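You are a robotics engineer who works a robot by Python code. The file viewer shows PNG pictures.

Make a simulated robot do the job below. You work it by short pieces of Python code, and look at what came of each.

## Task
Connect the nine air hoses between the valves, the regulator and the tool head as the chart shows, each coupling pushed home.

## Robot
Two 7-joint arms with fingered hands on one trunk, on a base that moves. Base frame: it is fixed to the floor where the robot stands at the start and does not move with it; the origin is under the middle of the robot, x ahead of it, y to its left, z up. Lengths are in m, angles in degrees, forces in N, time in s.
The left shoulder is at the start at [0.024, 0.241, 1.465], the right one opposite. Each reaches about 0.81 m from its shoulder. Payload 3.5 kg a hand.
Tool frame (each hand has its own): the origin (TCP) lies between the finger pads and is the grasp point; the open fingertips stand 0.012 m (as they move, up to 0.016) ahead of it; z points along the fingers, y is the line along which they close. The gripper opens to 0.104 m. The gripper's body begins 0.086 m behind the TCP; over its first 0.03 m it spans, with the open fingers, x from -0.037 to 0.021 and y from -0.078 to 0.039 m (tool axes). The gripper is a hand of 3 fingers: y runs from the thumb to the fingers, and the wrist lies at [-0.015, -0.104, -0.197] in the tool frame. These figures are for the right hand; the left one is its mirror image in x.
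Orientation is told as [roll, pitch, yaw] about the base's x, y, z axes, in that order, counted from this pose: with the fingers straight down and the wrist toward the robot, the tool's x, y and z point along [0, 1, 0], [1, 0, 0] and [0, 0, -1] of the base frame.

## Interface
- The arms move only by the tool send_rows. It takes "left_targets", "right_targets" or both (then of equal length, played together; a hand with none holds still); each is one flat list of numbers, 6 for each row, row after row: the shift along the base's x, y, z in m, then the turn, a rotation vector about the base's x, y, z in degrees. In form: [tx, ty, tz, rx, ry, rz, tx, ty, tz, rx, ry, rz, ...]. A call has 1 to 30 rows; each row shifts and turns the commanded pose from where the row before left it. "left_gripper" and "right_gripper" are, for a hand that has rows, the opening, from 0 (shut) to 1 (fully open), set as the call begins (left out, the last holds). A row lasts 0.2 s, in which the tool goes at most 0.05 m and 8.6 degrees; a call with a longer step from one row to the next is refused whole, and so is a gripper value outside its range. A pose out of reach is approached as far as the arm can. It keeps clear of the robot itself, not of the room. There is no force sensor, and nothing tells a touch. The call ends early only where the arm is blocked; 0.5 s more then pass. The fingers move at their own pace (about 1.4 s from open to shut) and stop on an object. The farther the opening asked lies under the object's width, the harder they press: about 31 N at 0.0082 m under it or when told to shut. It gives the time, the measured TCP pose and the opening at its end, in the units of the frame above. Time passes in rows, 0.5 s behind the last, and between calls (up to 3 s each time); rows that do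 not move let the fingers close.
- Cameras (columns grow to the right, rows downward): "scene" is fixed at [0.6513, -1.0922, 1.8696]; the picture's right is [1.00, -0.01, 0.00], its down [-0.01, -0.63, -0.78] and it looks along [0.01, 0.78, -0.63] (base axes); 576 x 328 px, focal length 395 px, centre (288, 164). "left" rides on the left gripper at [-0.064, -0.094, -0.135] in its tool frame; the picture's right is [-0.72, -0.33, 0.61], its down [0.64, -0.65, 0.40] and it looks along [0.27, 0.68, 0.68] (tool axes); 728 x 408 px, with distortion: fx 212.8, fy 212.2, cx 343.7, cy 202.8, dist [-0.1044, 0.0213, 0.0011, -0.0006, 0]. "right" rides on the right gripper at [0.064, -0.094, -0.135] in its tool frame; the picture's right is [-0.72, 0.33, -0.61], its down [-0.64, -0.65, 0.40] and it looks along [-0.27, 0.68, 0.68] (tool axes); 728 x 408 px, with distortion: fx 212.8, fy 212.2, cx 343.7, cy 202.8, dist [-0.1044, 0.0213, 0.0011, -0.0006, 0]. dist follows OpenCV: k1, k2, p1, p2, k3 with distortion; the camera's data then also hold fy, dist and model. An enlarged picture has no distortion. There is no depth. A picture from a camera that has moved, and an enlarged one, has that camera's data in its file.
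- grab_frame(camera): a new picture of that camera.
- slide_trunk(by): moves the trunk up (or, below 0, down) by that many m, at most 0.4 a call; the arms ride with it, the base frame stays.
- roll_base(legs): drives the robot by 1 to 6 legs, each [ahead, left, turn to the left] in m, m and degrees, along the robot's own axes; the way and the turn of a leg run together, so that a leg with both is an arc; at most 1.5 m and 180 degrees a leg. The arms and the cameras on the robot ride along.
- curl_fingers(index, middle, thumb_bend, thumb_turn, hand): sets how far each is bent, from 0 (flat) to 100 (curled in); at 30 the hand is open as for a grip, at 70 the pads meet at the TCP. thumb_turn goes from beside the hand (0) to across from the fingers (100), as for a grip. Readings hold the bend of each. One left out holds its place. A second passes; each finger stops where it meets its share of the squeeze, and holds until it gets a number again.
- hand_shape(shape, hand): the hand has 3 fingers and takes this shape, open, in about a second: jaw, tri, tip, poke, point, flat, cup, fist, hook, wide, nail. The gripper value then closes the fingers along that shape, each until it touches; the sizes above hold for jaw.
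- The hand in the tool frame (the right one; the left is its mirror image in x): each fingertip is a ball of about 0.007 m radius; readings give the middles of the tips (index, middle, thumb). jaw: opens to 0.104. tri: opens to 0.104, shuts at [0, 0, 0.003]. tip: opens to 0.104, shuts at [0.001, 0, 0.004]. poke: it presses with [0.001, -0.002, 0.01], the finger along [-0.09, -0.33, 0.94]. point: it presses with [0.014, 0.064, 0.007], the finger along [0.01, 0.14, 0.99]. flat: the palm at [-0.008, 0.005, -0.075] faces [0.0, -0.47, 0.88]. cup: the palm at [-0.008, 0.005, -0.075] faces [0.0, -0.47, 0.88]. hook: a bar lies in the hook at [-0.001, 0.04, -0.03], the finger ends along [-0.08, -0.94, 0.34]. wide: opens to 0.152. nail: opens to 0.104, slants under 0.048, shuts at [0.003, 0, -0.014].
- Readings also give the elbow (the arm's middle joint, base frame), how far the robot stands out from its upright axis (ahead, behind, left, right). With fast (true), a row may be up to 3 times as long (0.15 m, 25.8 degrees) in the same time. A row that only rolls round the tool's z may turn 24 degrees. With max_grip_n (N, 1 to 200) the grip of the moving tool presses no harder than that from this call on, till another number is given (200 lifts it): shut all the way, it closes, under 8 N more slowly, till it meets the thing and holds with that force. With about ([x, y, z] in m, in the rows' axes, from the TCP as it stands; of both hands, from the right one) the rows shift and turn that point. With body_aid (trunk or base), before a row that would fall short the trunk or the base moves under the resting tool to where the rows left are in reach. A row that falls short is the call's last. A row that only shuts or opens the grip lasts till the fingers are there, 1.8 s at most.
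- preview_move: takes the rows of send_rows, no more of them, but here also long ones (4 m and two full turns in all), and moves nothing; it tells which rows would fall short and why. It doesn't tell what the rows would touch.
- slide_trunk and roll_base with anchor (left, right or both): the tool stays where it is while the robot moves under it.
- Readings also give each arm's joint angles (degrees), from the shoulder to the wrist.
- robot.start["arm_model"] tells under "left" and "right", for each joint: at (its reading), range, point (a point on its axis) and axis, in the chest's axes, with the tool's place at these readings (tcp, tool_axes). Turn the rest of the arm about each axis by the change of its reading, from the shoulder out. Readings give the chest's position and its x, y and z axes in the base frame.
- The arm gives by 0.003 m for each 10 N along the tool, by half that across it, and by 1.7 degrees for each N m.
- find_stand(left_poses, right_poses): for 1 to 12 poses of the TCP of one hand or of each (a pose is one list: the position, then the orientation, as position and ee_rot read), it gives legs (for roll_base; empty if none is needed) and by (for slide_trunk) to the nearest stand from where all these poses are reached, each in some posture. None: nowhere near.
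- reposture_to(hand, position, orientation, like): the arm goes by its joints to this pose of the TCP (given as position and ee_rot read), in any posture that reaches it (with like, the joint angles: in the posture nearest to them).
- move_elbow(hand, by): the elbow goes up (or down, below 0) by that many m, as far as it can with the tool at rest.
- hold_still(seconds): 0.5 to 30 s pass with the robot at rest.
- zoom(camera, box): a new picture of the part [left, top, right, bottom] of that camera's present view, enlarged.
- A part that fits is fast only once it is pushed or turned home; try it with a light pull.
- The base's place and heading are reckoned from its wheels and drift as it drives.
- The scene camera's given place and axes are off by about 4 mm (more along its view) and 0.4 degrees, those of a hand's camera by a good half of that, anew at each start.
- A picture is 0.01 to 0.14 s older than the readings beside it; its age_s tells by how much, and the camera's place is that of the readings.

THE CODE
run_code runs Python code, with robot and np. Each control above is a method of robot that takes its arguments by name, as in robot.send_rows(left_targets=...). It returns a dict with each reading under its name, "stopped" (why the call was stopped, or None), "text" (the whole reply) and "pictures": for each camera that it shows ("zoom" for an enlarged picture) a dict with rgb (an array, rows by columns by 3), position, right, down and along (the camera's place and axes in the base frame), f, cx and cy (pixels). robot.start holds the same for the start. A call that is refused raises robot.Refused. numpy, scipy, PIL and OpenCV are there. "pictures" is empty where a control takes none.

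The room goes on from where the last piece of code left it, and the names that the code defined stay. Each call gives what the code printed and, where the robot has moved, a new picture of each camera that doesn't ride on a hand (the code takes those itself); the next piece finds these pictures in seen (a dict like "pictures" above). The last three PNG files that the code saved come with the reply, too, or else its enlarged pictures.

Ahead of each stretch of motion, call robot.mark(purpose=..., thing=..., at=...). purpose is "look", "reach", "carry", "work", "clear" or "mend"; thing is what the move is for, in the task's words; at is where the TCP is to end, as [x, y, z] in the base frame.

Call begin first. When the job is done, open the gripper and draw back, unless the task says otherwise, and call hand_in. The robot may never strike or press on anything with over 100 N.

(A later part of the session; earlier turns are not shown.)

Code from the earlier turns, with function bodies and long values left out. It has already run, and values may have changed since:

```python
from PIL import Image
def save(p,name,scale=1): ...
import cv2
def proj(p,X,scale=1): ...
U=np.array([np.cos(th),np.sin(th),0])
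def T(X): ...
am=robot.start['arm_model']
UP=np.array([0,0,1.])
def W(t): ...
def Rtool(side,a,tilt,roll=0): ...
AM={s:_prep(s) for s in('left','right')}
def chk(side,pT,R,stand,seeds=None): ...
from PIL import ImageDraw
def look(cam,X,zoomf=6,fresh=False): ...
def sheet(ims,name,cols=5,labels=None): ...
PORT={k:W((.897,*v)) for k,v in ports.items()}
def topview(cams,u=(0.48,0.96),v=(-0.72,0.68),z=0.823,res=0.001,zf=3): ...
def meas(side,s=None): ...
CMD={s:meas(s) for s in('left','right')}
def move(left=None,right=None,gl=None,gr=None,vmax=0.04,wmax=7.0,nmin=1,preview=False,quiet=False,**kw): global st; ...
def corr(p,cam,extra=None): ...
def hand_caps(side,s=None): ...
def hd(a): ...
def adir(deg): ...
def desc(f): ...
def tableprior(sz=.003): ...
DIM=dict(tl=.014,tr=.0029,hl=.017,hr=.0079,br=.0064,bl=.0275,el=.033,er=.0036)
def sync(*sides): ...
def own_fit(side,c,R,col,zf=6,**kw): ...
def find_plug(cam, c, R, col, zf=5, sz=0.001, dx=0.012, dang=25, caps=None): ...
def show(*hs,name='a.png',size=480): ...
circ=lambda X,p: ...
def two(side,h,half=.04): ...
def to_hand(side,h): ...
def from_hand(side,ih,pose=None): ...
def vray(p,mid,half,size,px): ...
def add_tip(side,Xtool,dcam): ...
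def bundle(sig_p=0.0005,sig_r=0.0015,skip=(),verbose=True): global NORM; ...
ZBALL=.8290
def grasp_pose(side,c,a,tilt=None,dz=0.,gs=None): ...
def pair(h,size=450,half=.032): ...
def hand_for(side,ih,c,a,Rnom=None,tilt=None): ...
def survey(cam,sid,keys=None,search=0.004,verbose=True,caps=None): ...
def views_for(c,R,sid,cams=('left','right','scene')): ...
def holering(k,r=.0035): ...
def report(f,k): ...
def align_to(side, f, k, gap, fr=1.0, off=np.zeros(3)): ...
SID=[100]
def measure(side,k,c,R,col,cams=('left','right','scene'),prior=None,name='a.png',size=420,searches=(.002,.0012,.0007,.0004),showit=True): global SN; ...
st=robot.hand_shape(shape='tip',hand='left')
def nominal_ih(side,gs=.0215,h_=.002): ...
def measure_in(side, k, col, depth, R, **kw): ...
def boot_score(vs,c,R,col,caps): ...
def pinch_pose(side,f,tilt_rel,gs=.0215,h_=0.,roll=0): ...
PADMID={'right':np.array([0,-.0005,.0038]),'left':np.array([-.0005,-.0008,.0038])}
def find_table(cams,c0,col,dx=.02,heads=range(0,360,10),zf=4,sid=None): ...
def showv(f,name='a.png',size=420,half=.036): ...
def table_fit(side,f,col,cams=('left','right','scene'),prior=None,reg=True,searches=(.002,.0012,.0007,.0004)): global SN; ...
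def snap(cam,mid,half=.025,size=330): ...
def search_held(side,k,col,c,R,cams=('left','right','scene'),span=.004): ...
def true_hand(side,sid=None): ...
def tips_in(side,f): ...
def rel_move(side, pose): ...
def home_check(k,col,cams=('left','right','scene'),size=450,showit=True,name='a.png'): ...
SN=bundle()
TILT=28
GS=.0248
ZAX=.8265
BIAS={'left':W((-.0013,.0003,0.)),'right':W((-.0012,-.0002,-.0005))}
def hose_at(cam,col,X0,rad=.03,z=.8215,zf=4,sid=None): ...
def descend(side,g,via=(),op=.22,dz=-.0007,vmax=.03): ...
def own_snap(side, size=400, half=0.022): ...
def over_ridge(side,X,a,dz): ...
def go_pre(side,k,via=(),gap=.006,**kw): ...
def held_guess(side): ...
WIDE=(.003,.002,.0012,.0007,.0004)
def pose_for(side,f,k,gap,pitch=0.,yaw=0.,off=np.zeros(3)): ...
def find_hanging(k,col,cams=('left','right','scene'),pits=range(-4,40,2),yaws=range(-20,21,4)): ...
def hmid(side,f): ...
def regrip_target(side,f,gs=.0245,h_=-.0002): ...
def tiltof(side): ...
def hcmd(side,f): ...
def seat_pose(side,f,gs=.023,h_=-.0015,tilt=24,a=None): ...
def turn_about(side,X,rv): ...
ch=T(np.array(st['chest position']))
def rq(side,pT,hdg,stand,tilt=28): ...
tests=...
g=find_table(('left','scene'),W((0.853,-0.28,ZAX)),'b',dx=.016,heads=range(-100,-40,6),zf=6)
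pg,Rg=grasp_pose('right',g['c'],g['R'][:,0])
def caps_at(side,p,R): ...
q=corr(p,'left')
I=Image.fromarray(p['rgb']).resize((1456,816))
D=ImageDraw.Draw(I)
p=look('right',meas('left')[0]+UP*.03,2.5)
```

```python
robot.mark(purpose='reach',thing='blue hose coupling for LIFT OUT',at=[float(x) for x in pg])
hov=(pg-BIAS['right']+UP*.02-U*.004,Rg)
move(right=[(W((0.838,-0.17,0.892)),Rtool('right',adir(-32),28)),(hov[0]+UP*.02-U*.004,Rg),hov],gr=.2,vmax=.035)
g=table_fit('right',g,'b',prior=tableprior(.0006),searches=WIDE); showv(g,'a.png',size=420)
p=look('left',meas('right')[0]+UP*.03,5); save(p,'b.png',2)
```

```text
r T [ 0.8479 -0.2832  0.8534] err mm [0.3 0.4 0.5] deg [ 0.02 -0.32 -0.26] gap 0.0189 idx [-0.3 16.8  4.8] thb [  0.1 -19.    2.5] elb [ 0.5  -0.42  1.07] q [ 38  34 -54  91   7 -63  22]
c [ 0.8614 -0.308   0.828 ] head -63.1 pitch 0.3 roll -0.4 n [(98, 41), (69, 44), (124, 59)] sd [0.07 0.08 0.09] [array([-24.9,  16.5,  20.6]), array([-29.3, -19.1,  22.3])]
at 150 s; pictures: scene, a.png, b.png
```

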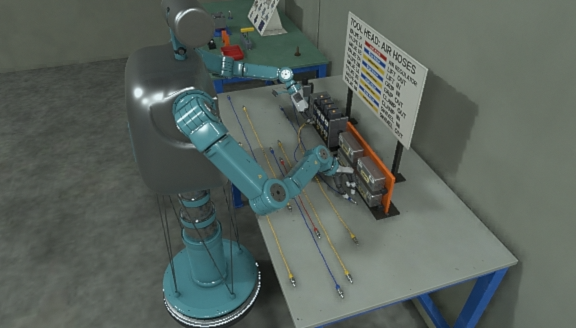

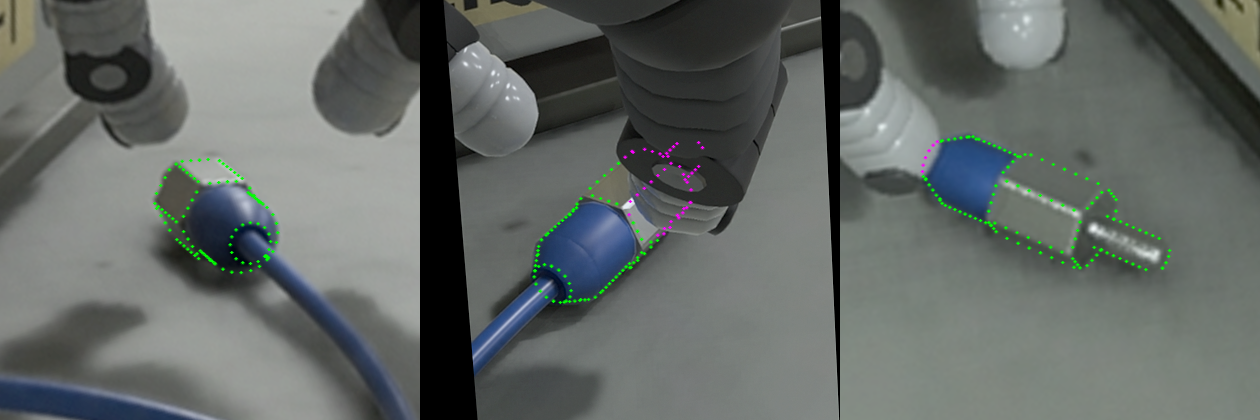

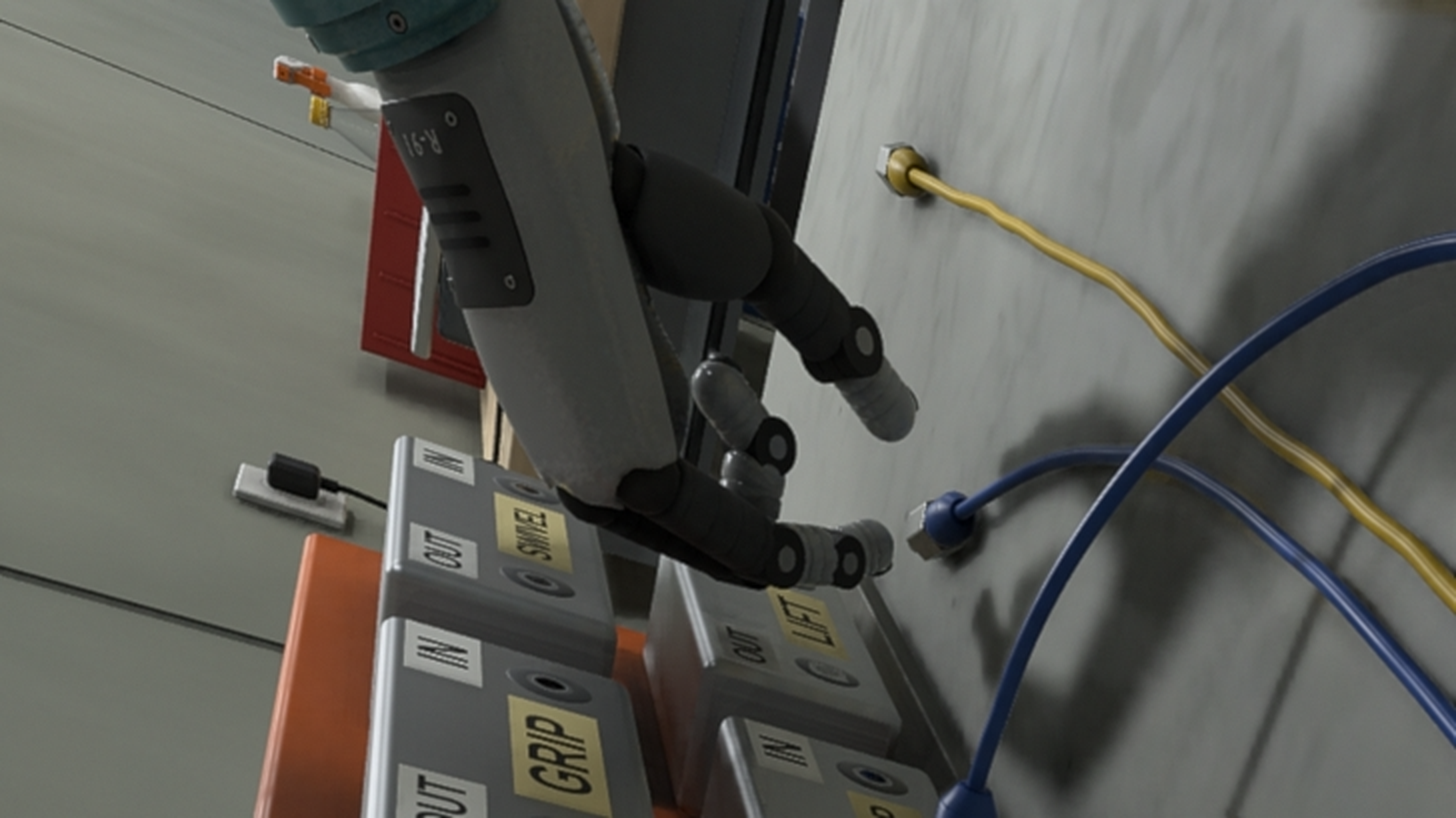

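```python
def down_close(side,g,dz=-.0007,grip=7,col='b'):
    pg,Rg=grasp_pose(side,g['c'],g['R'][:,0],dz=dz); pg=pg-BIAS[side]
    move(**{side:[(pg+UP*.009,Rg),(pg,Rg)]},vmax=.009,quiet=True)
    move(**{side:[(pg,Rg)],'g'+side[0]:0},max_grip_n=grip,nmin=5)
    h=table_fit(side,g,col,prior=tableprior(.001),searches=WIDE); print('hcmd',hcmd(side,h)); return h
g2=down_close('right',g); showv(g2,'a.png')
```

```text
r T [ 0.8512 -0.285   0.8334] err mm [ 0.2 -1.1  1.2] deg [-0.18 -0.31 -0.27] gap 0.005 idx [1.6 9.7 4.5] thb [ -0.4 -11.9   3.8] elb [ 0.5  -0.42  1.06] q [ 37  35 -55  88   8 -56  19]
c [ 0.8595 -0.3082  0.8281] head -66.8 pitch 1.5 roll -1.8 n [(51, 15), (38, 18), (96, 37)] sd [0.11 0.1  0.13] [array([-23.9,  11.3,   1.7]), array([-21.2, -10.2,   3.1])]
hcmd [-24.2   0.3   0.8]
at 153 s; pictures: scene, a.png
```

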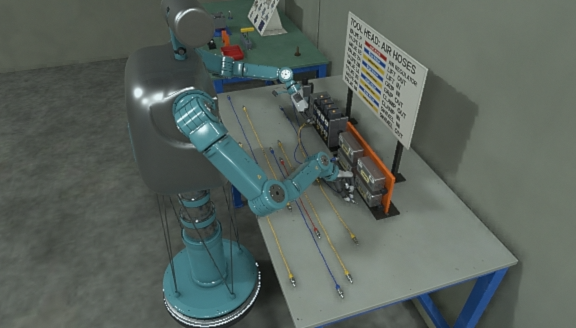

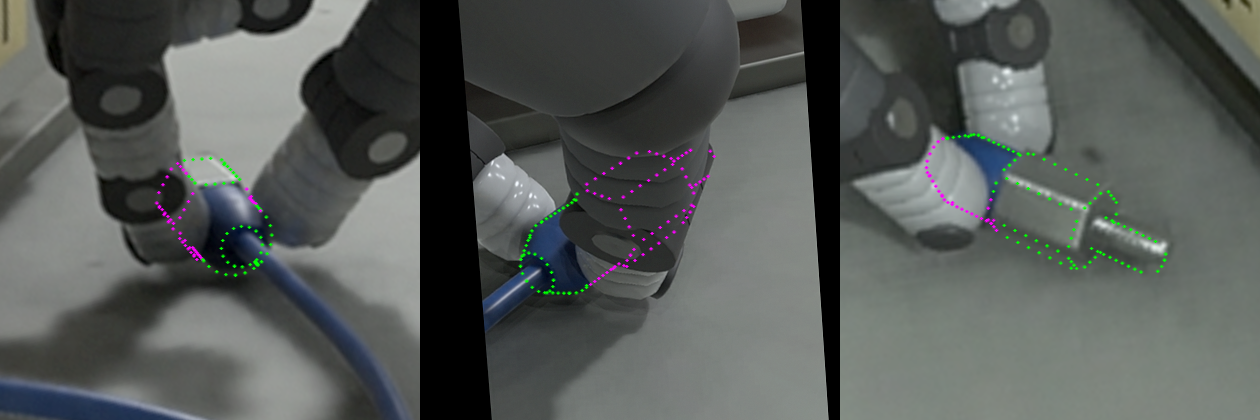

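```python
pc,Rc=CMD['right']
wp=go_pre('right','LIFT_OUT',via=[(pc+UP*.012-U*.003,Rc),(W((0.834,-0.268,0.858)),Rtool('right',adir(-35),28))])
robot.mark(purpose='carry',thing='blue hose coupling to LIFT OUT',at=[float(x) for x in wp[-1][0]])
move(right=wp,vmax=.016,wmax=7)
c_,R_=held_guess('right')
f=measure('right','LIFT_OUT',c_,R_,'b',searches=WIDE,size=480); print(hmid('right',f),hcmd('right',f))
```

```text
r T [ 0.8496 -0.2515  0.8684] err mm [ 0.2 -1.8  1.9] deg [-0.   -0.1  -0.43] gap 0.0001 idx [1.9 3.6 4. ] thb [-1.6 -5.8  2.7] elb [ 0.53 -0.47  1.14] q [ 58  46 -76  78 101 -34 -88]
LIFT_OUT: tip gap 4.7 lateral -0.67 up 3.53 (sd 0.41 0.24) yaw 1.8 pitch 2.7 n [(110, 12), (21, 0), (48, 11)]
[-24.7   1.3   4. ] [-26.1   2.    1.3]
at 156 s; pictures: scene, a.png
```

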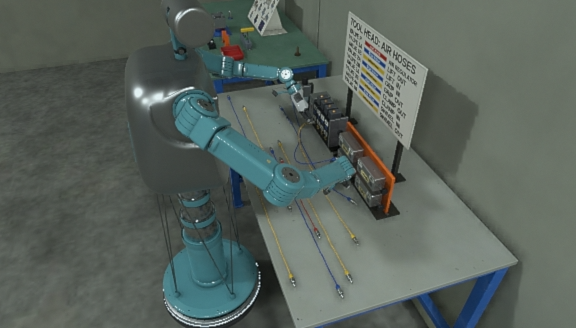

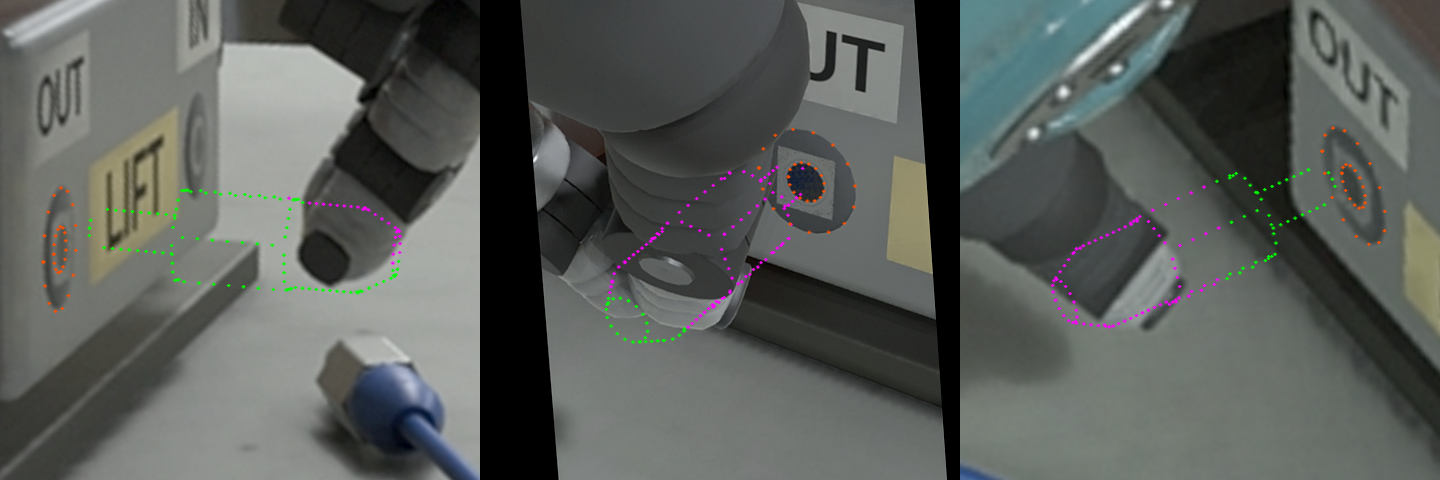

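```python
ROLL=4
def grasp_pose(side,c,a,tilt=None,dz=0.,gs=None,roll=None):
    a=np.array([a[0],a[1],0]);a/=np.linalg.norm(a); R=Rtool(side,a,tilt or TILT,(ROLL if roll is None else roll)*(1 if side=='right' else -1)); g=c-a*(gs or GS); g=np.array([g[0],g[1],ZBALL+dz])
    return g-R@PADMID[side],R
g=find_table(('left','scene','right'),W((0.851,-0.286,ZAX)),'b',dx=.012,heads=range(-100,-40,6),zf=6)
pg,Rg=grasp_pose('right',g['c'],g['R'][:,0]); print(T(pg))
robot.mark(purpose='mend',thing='blue hose coupling for LIFT OUT',at=[float(x) for x in pg])
hov=(pg-BIAS['right']+UP*.016-U*.002,Rg)
move(right=[(W((0.843,-0.27,0.862)),Rtool('right',adir(-40),28,3)),hov],gr=.2,vmax=.02,max_grip_n=200)
g=table_fit('right',g,'b',prior=tableprior(.002),searches=WIDE); showv(g,'a.png',size=480); print(hcmd('right',g))
```

```text
coarse 31.5 c [ 0.8579 -0.3095  0.8274] head -68.0 pitch 0.2 roll -3.6 n [(96, 42), (127, 45), (109, 37)] sd [0.07 0.07 0.08]
[ 0.8482 -0.2847  0.8324]
r T [ 0.8461 -0.2859  0.8502] err mm [-1.3 -1.3  1.3] deg [-0.04  0.09  0.06] gap 0.0218 idx [ 0.1 17.7  4. ] thb [  0.1 -19.1   3.6] elb [ 0.49 -0.43  1.06] q [ 37  36 -55  93   3 -59  27]
c [ 0.8592 -0.3083  0.8279] head -64.3 pitch 0.9 roll -0.6 n [(99, 44), (72, 43), (117, 49)] sd [0.07 0.09 0.09] [array([-21.9,  16.2,  20.6]), array([-24.4, -20.5,  18.5])]
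[-24.9  -1.8  17.5]
at 158 s; pictures: scene, a.png
```

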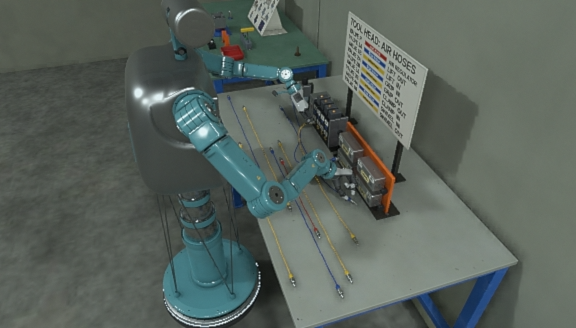

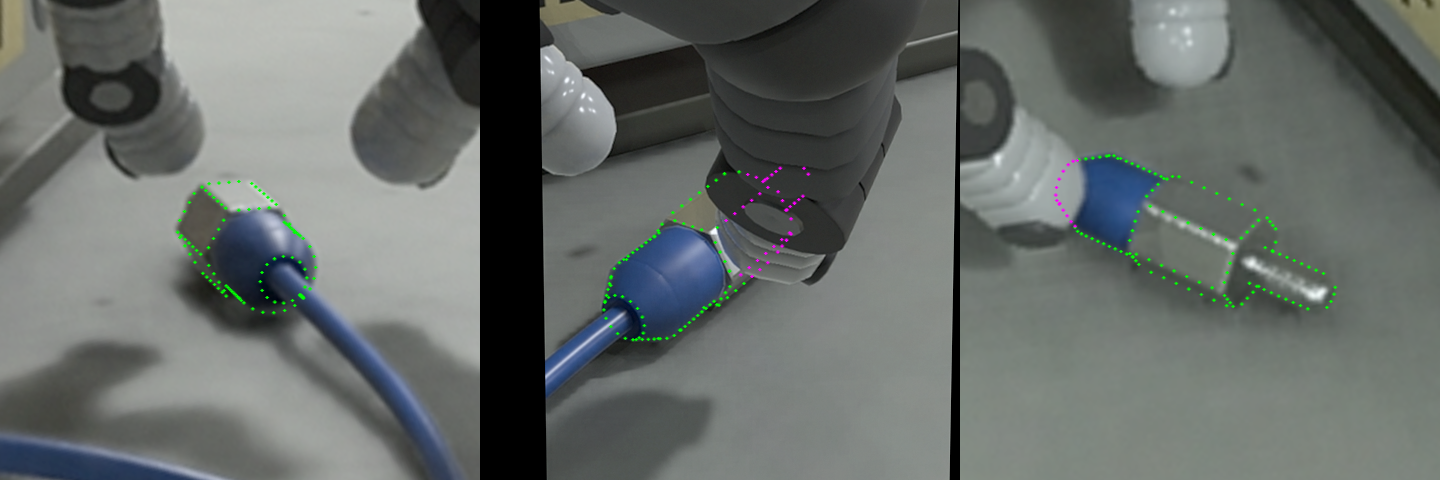

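```python
pg,Rg=grasp_pose('right',g['c'],g['R'][:,0]); pg=pg-BIAS['right']; pc,Rc=CMD['right']
pg[2]=pc[2]-.0182; pg=pg+adir(hd(g['R'][:,0])+90)*.0004
move(right=[(pg+UP*.008,Rg),(pg,Rg)],vmax=.009)
g1=table_fit('right',g,'b',prior=tableprior(.002)); print(hcmd('right',g1))
def raw(cam,X,size=700,half=.03):
    q=corr(look(cam,X,6),cam,SN.get(('m%d'%SID[0],cam))); 
    d=X-q['position']; d/=np.linalg.norm(d); r=np.cross(d,UP); r/=np.linalg.norm(r); up=np.cross(r,d)
    s=np.linspace(-half,half,size); G=X+s[None,:,None]*r-s[:,None,None]*up
    uv=proj(q,G.reshape(-1,3)).reshape(size,size,2).astype(np.float32); return cv2.remap(q['rgb'],uv[...,0],uv[...,1],cv2.INTER_CUBIC)
Xb=g1['c']-g1['R'][:,0]*GS
sheet([raw('left',Xb,half=.036),raw('scene',Xb,half=.036)],'a.png')
```

```text
r T [ 0.8493 -0.2843  0.8335] err mm [-0.1 -0.4  2.8] deg [-0.14 -0.18 -0.12] gap 0.0222 idx [ 0.1 17.7  4. ] thb [ -0.9 -17.8   3.3] elb [ 0.5  -0.43  1.06] q [ 36  36 -56  89   4 -53  25]
c [ 0.859  -0.3085  0.8282] head -65.0 pitch 1.7 roll -1.3 n [(90, 43), (50, 29), (112, 56)] sd [0.08 0.1  0.1 ] [array([-24.5,  19.6,   3. ]), array([-23.6, -15.9,   1.6])]
[-24.9   0.3  -0.7]
at 159 s; pictures: scene, a.png
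```

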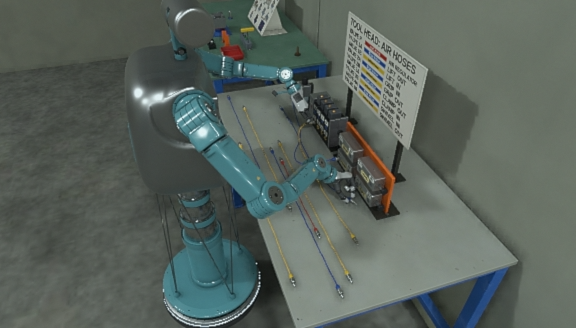

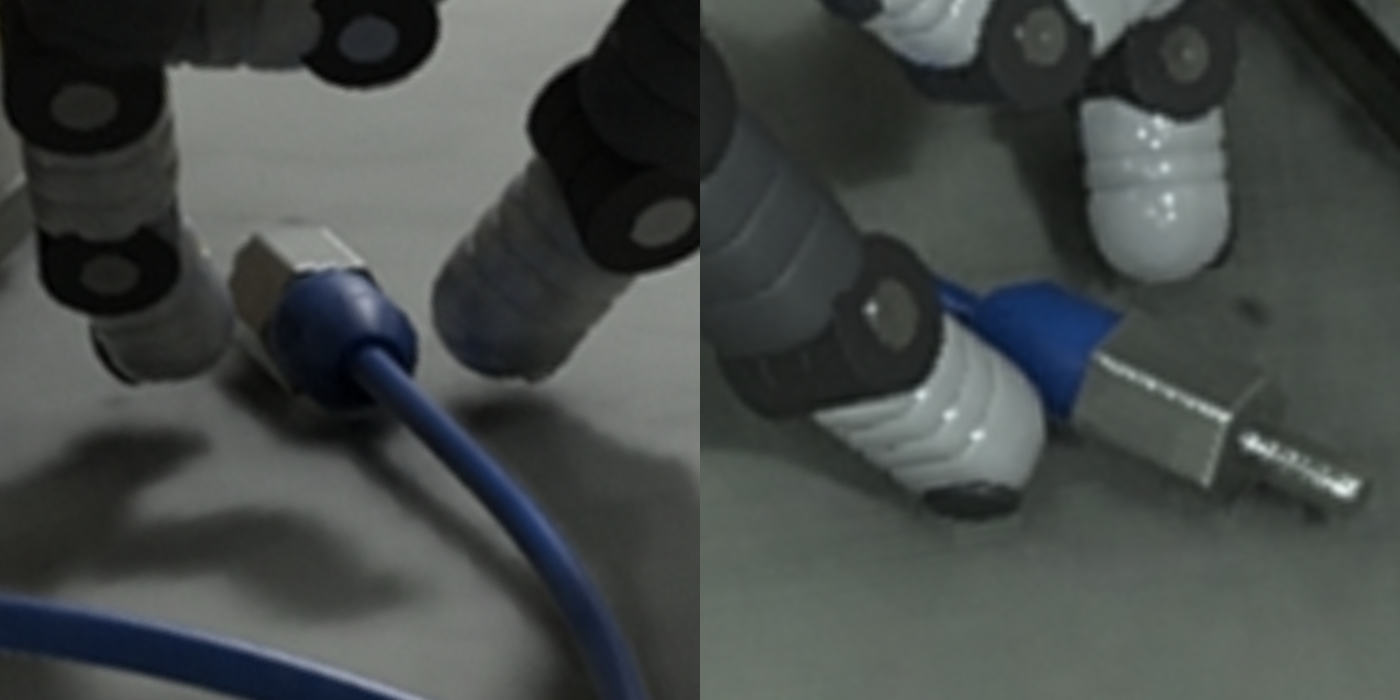

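```python
pc,Rc=CMD['right']
move(right=[(pc,Rc)],gr=0,max_grip_n=7,nmin=5)
g2=table_fit('right',g1,'b',prior=tableprior(.002)); print(hcmd('right',g2))
Xb=g2['c']-g2['R'][:,0]*GS
sheet([raw('left',Xb,half=.036),raw('scene',Xb,half=.036)],'a.png')
```

```text
r T [ 0.8502 -0.2848  0.8327] err mm [ 0.8 -0.9  2. ] deg [-0.09 -0.04 -0.01] gap 0.0085 idx [ 1.9 11.   4. ] thb [ -0.8 -10.6   2.8] elb [ 0.49 -0.43  1.06] q [ 36  36 -56  89   4 -53  25]
c [ 0.8596 -0.3076  0.8267] head -65.1 pitch -2.0 roll -0.1 n [(56, 24), (36, 18), (101, 37)] sd [0.1  0.09 0.1 ] [array([-24.7,  12.6,   0.9]), array([-22.6,  -9. ,   1.8])]
[-24.3  -0.6  -0.8]
at 162 s; pictures: scene, a.png
```

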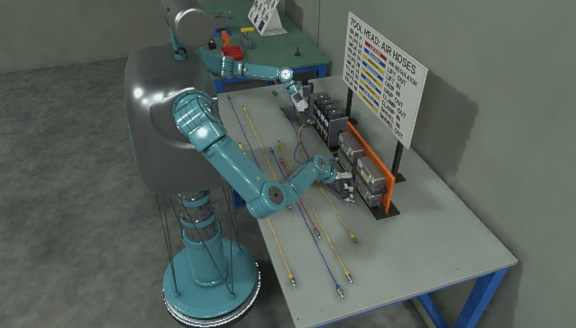

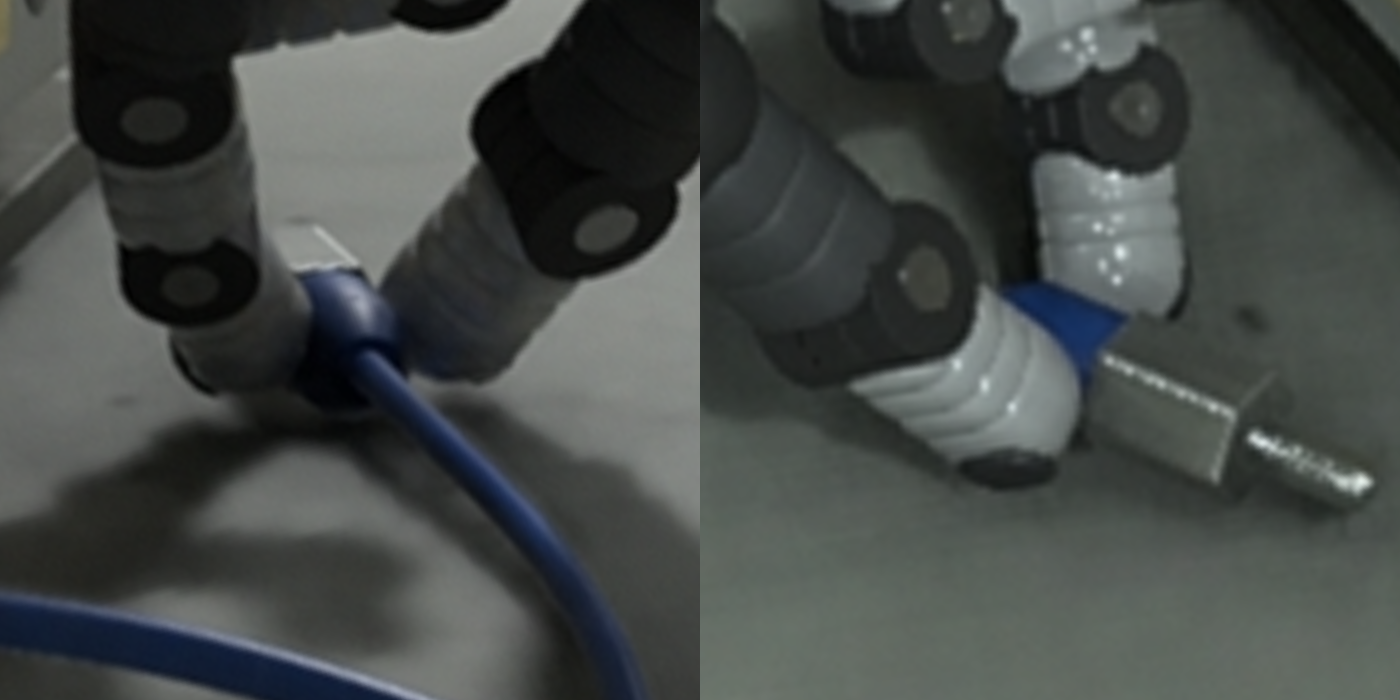

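```python
def go_pre(side,k,via=(),gap=.006,h_=.0015,**kw):
    ih=nominal_ih(side,GS,h_); pp,Rp_=hand_for(side,ih,PORT[k]-NORM*(DIM['tl']+gap),NORM); pp=pp-BIAS[side]
    return list(via)+[(pp-NORM*.012+UP*.002,Rp_),(pp,Rp_)]
def held_guess(side,h_=.0015): return from_hand(side,nominal_ih(side,GS,h_))
pc,Rc=CMD['right']
wp=go_pre('right','LIFT_OUT',via=[(pc+UP*.012-U*.003,Rc),(W((0.834,-0.268,0.858)),Rtool('right',adir(-35),28,2))])
robot.mark(purpose='carry',thing='blue hose coupling to LIFT OUT',at=[float(x) for x in wp[-1][0]])
move(right=wp,vmax=.016,wmax=7)
c_,R_=held_guess('right')
f=measure('right','LIFT_OUT',c_,R_,'b',searches=WIDE,size=480); print(hmid('right',f),hcmd('right',f))
```

```text
r T [ 0.8487 -0.2507  0.8659] err mm [-0.6 -1.   0.9] deg [ 0.1  -0.3  -0.01] gap 0.0 idx [1.8 6.1 4.6] thb [-0.4 -3.8  3.1] elb [ 0.54 -0.47  1.16] q [ 62  47 -83  78 106 -31 -90]
LIFT_OUT: tip gap 7.7 lateral -3.05 up 2.53 (sd 0.42 0.26) yaw -0.9 pitch 1.1 n [(74, 10), (26, 0), (40, 6)]
[-23.7   1.4   1.1] [-23.2   2.4  -0.4]
at 164 s; pictures: scene, a.png
```

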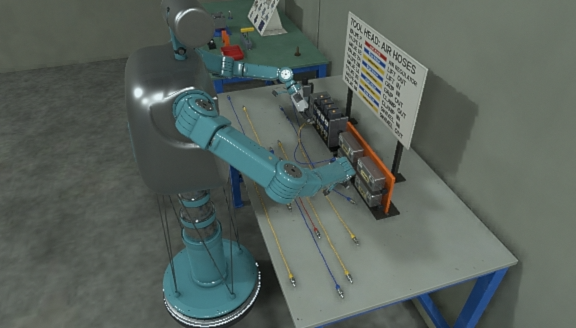

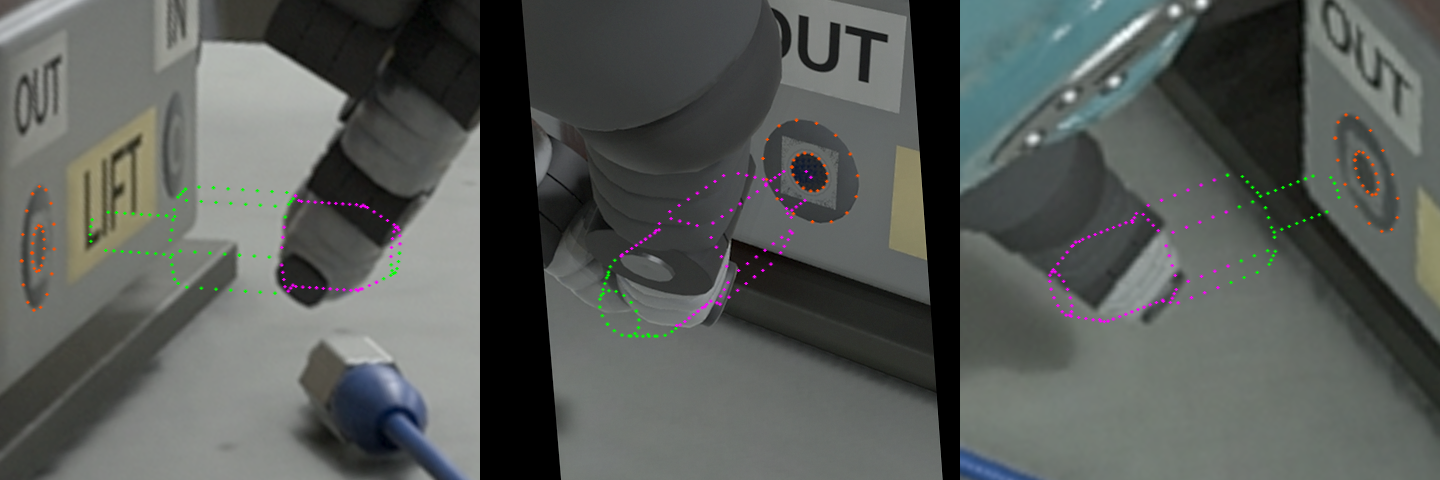

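```python
g=find_table(('left','scene','right'),W((0.851,-0.286,ZAX)),'b',dx=.012,heads=range(-100,-40,6),zf=6)
g=table_fit('right',g,'b',prior=tableprior(.002),searches=WIDE)
pg,Rg=grasp_pose('right',g['c'],g['R'][:,0],gs=.0255,roll=3); pg=pg-BIAS['right']; pg[2]=.8315; print(T(pg))
robot.mark(purpose='mend',thing='blue hose coupling for LIFT OUT',at=[float(x) for x in pg])
move(right=[(W((0.843,-0.27,0.862)),Rtool('right',adir(-40),28,3)),(pg+UP*.018-U*.002,Rg)],gr=.2,vmax=.02,max_grip_n=200,quiet=True)
move(right=[(pg,Rg)],vmax=.009)
move(right=[(pg,Rg)],gr=0,max_grip_n=9,nmin=3)
g2=table_fit('right',g,'b',prior=tableprior(.002)); print(hcmd('right',g2))
Xb=g2['c']-g2['R'][:,0]*GS
I0=[raw('left',Xb,half=.03,size=520),raw('scene',Xb,half=.03,size=520),raw('right',Xb,half=.03,size=520)]
move(right=[(pg+UP*.003,Rg)],vmax=.001)
I1=[raw('left',Xb,half=.03,size=520),raw('scene',Xb,half=.03,size=520),raw('right',Xb,half=.03,size=520)]
sheet(I0+I1,'a.png',3)
```

```text
coarse 29.6 c [ 0.8605 -0.3071  0.8278] head -59.6 pitch -1.1 roll 2.8 n [(101, 20), (127, 23), (115, 46)] sd [0.09 0.1  0.11]
c [ 0.8583 -0.3081  0.8281] head -65.0 pitch 0.9 roll -1.5 n [(98, 43), (109, 90), (128, 69)] sd [0.05 0.06 0.06] [array([-61.1,  17.7,  33.9]), array([-51.5,  14.6,  36.2])]
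[ 0.8483 -0.283   0.8315]
r T [ 0.8478 -0.2833  0.8322] err mm [-0.5 -0.3  0.7] deg [ 0.04 -0.09 -0.02] gap 0.0206 idx [ 0.  16.9  4.4] thb [ -1.4 -19.2   2.4] elb [ 0.5  -0.43  1.07] q [ 40  38 -62  90   5 -54  30]
r T [ 0.8478 -0.2833  0.8321] err mm [-0.5 -0.3  0.6] deg [ 0.04 -0.09 -0.02] gap 0.0065 idx [1.2 9.4 3.7] thb [ -1.4 -13.7   3.2] elb [ 0.5  -0.43  1.07] q [ 40  38 -62  90   5 -54  30]
c [ 0.8586 -0.3072  0.8279] head -61.0 pitch 0.2 roll -3.0 n [(53, 18), (43, 23), (106, 63)] sd [0.09 0.11 0.12] [array([-24.8,  12. ,   1. ]), array([-24.4, -11.2,   1.4])]
[-24.8   1.1  -0.2]
r T [ 0.8491 -0.2838  0.8343] err mm [ 0.8 -0.8 -0.2] deg [ 0.04 -0.09 -0.02] gap 0.0069 idx [1.2 9.4 3.7] thb [ -0.2 -14.7   3.2] elb [ 0.5  -0.44  1.08] q [ 41  38 -62  90   5 -55  30]
at 171 s; pictures: scene, a.png
```

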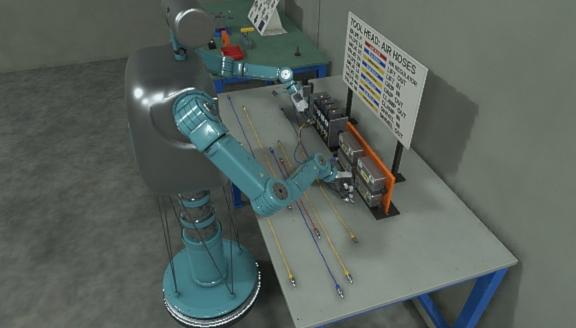

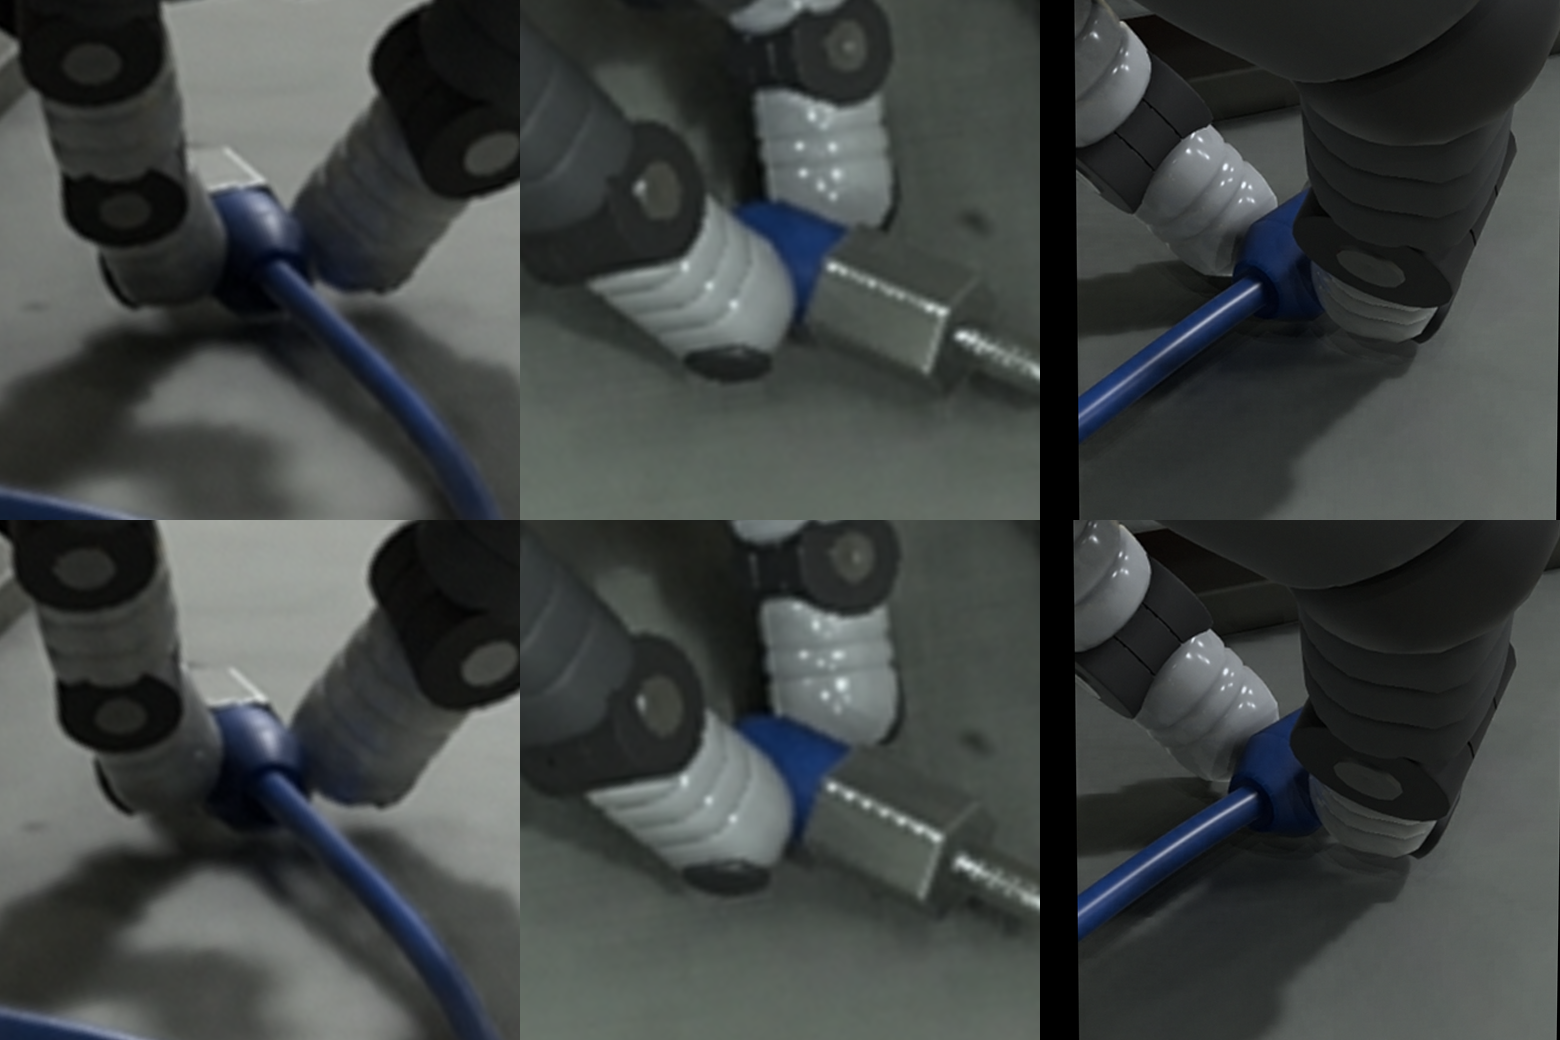

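```python
def three(X,half=.03,size=520): return [raw(c,X,half=half,size=size) for c in('left','scene','right')]
move(right=[(pg+UP*.007,Rg)],vmax=.002)
I0=three(Xb)
sheet(I0,'a.png',3)
```

```text
r T [ 0.8483 -0.2844  0.8388] err mm [-0.  -1.4  0.3] deg [-0.01 -0.22 -0.02] gap 0.0077 idx [1.2 9.4 3.7] thb [ -0.2 -14.7   3.2] elb [ 0.51 -0.44  1.08] q [ 42  39 -64  91   6 -55  31]
at 171 s; pictures: scene, a.png
```

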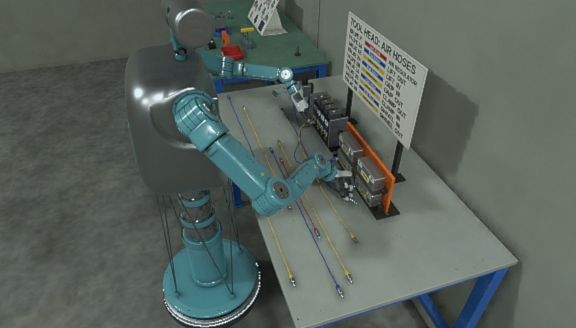

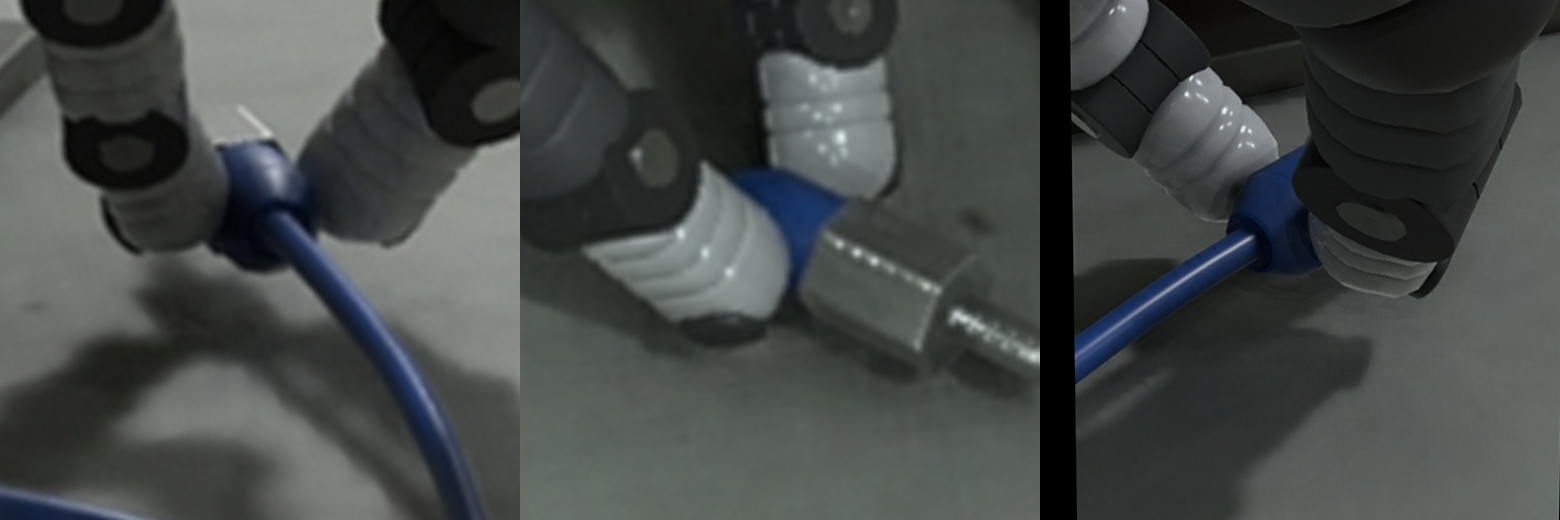

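```python
GS=.0252
pc,Rc=CMD['right']
wp=go_pre('right','LIFT_OUT',via=[(pc+UP*.008-U*.004,Rc),(W((0.834,-0.268,0.858)),Rtool('right',adir(-35),28,2))],h_=.002)
robot.mark(purpose='carry',thing='blue hose coupling to LIFT OUT',at=[float(x) for x in wp[-1][0]])
move(right=wp,vmax=.012,wmax=6)
c_,R_=held_guess('right',.002)
f=measure('right','LIFT_OUT',c_,R_,'b',searches=WIDE,size=480); print(hmid('right',f),hcmd('right',f))
```

```text
r T [ 0.8482 -0.2497  0.8658] err mm [-0.8 -0.1  0.2] deg [ 0.1  -0.   -0.33] gap 0.0033 idx [1.5 5.2 4.5] thb [ -0.5 -11.1   2.8] elb [ 0.55 -0.47  1.17] q [ 68  47 -92  78 113 -27 -93]
LIFT_OUT: tip gap 5.0 lateral -2.53 up -0.82 (sd 0.42 0.19) yaw -13.5 pitch -6.7 n [(84, 10), (11, 2), (44, 8)]
[-25.3  -7.2  -1.4] [-25.7  -6.9  -1.8]
at 174 s; pictures: scene, a.png
```

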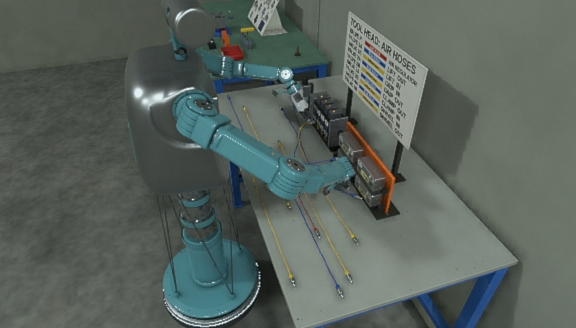

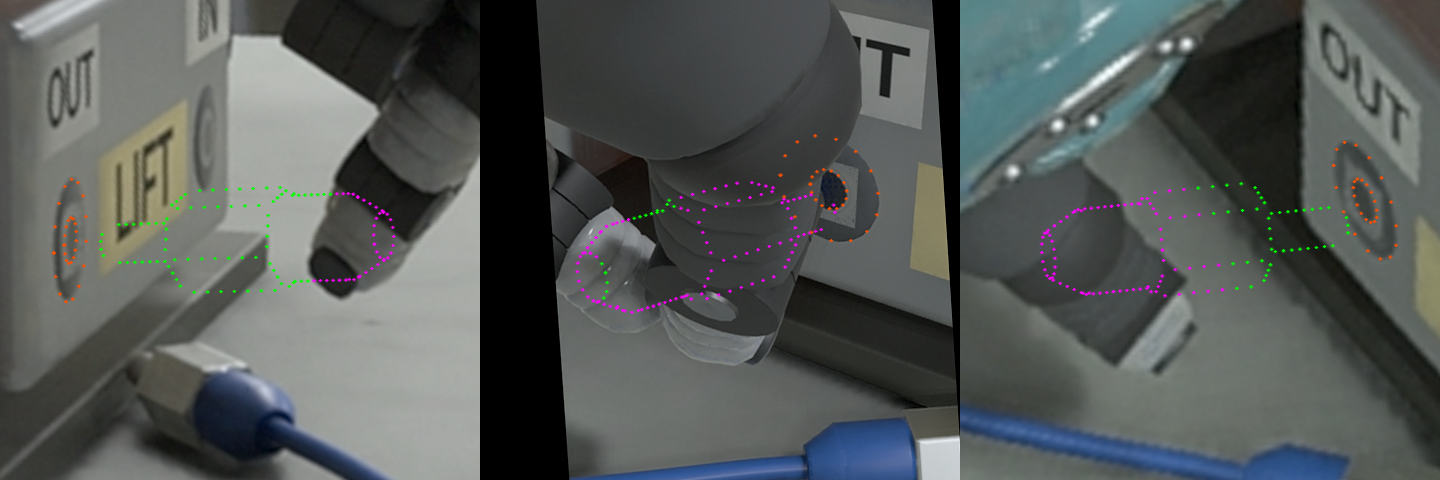

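```python
g=find_table(('left','scene','right'),W((0.865,-0.295,ZAX)),'b',dx=.022,heads=range(-100,-20,6),zf=6)
g=table_fit('right',g,'b',prior=tableprior(.002),searches=WIDE); showv(g,'b.png',size=480)
print(T(g['c']-g['R'][:,0]*GS))
ims=topview(['left','right','scene'],u=(.66,.92),v=(-.55,.15),res=.0005)
sheet(ims,'a.png',1)
```

```text
coarse 35.3 c [ 0.8877 -0.2891  0.828 ] head -48.3 pitch 0.2 roll -1.5 n [(104, 49), (127, 31), (110, 83)] sd [0.06 0.08 0.07]
c [ 0.8875 -0.2898  0.8279] head -48.6 pitch 0.3 roll -1.5 n [(105, 42), (117, 73), (127, 90)] sd [0.05 0.06 0.05] [array([-58.9,   0.9,  33.2]), array([-46.1,  -9.3,  35.5])]
[ 0.8708 -0.2709  0.8278]
at 174 s; pictures: b.png, a.png
```

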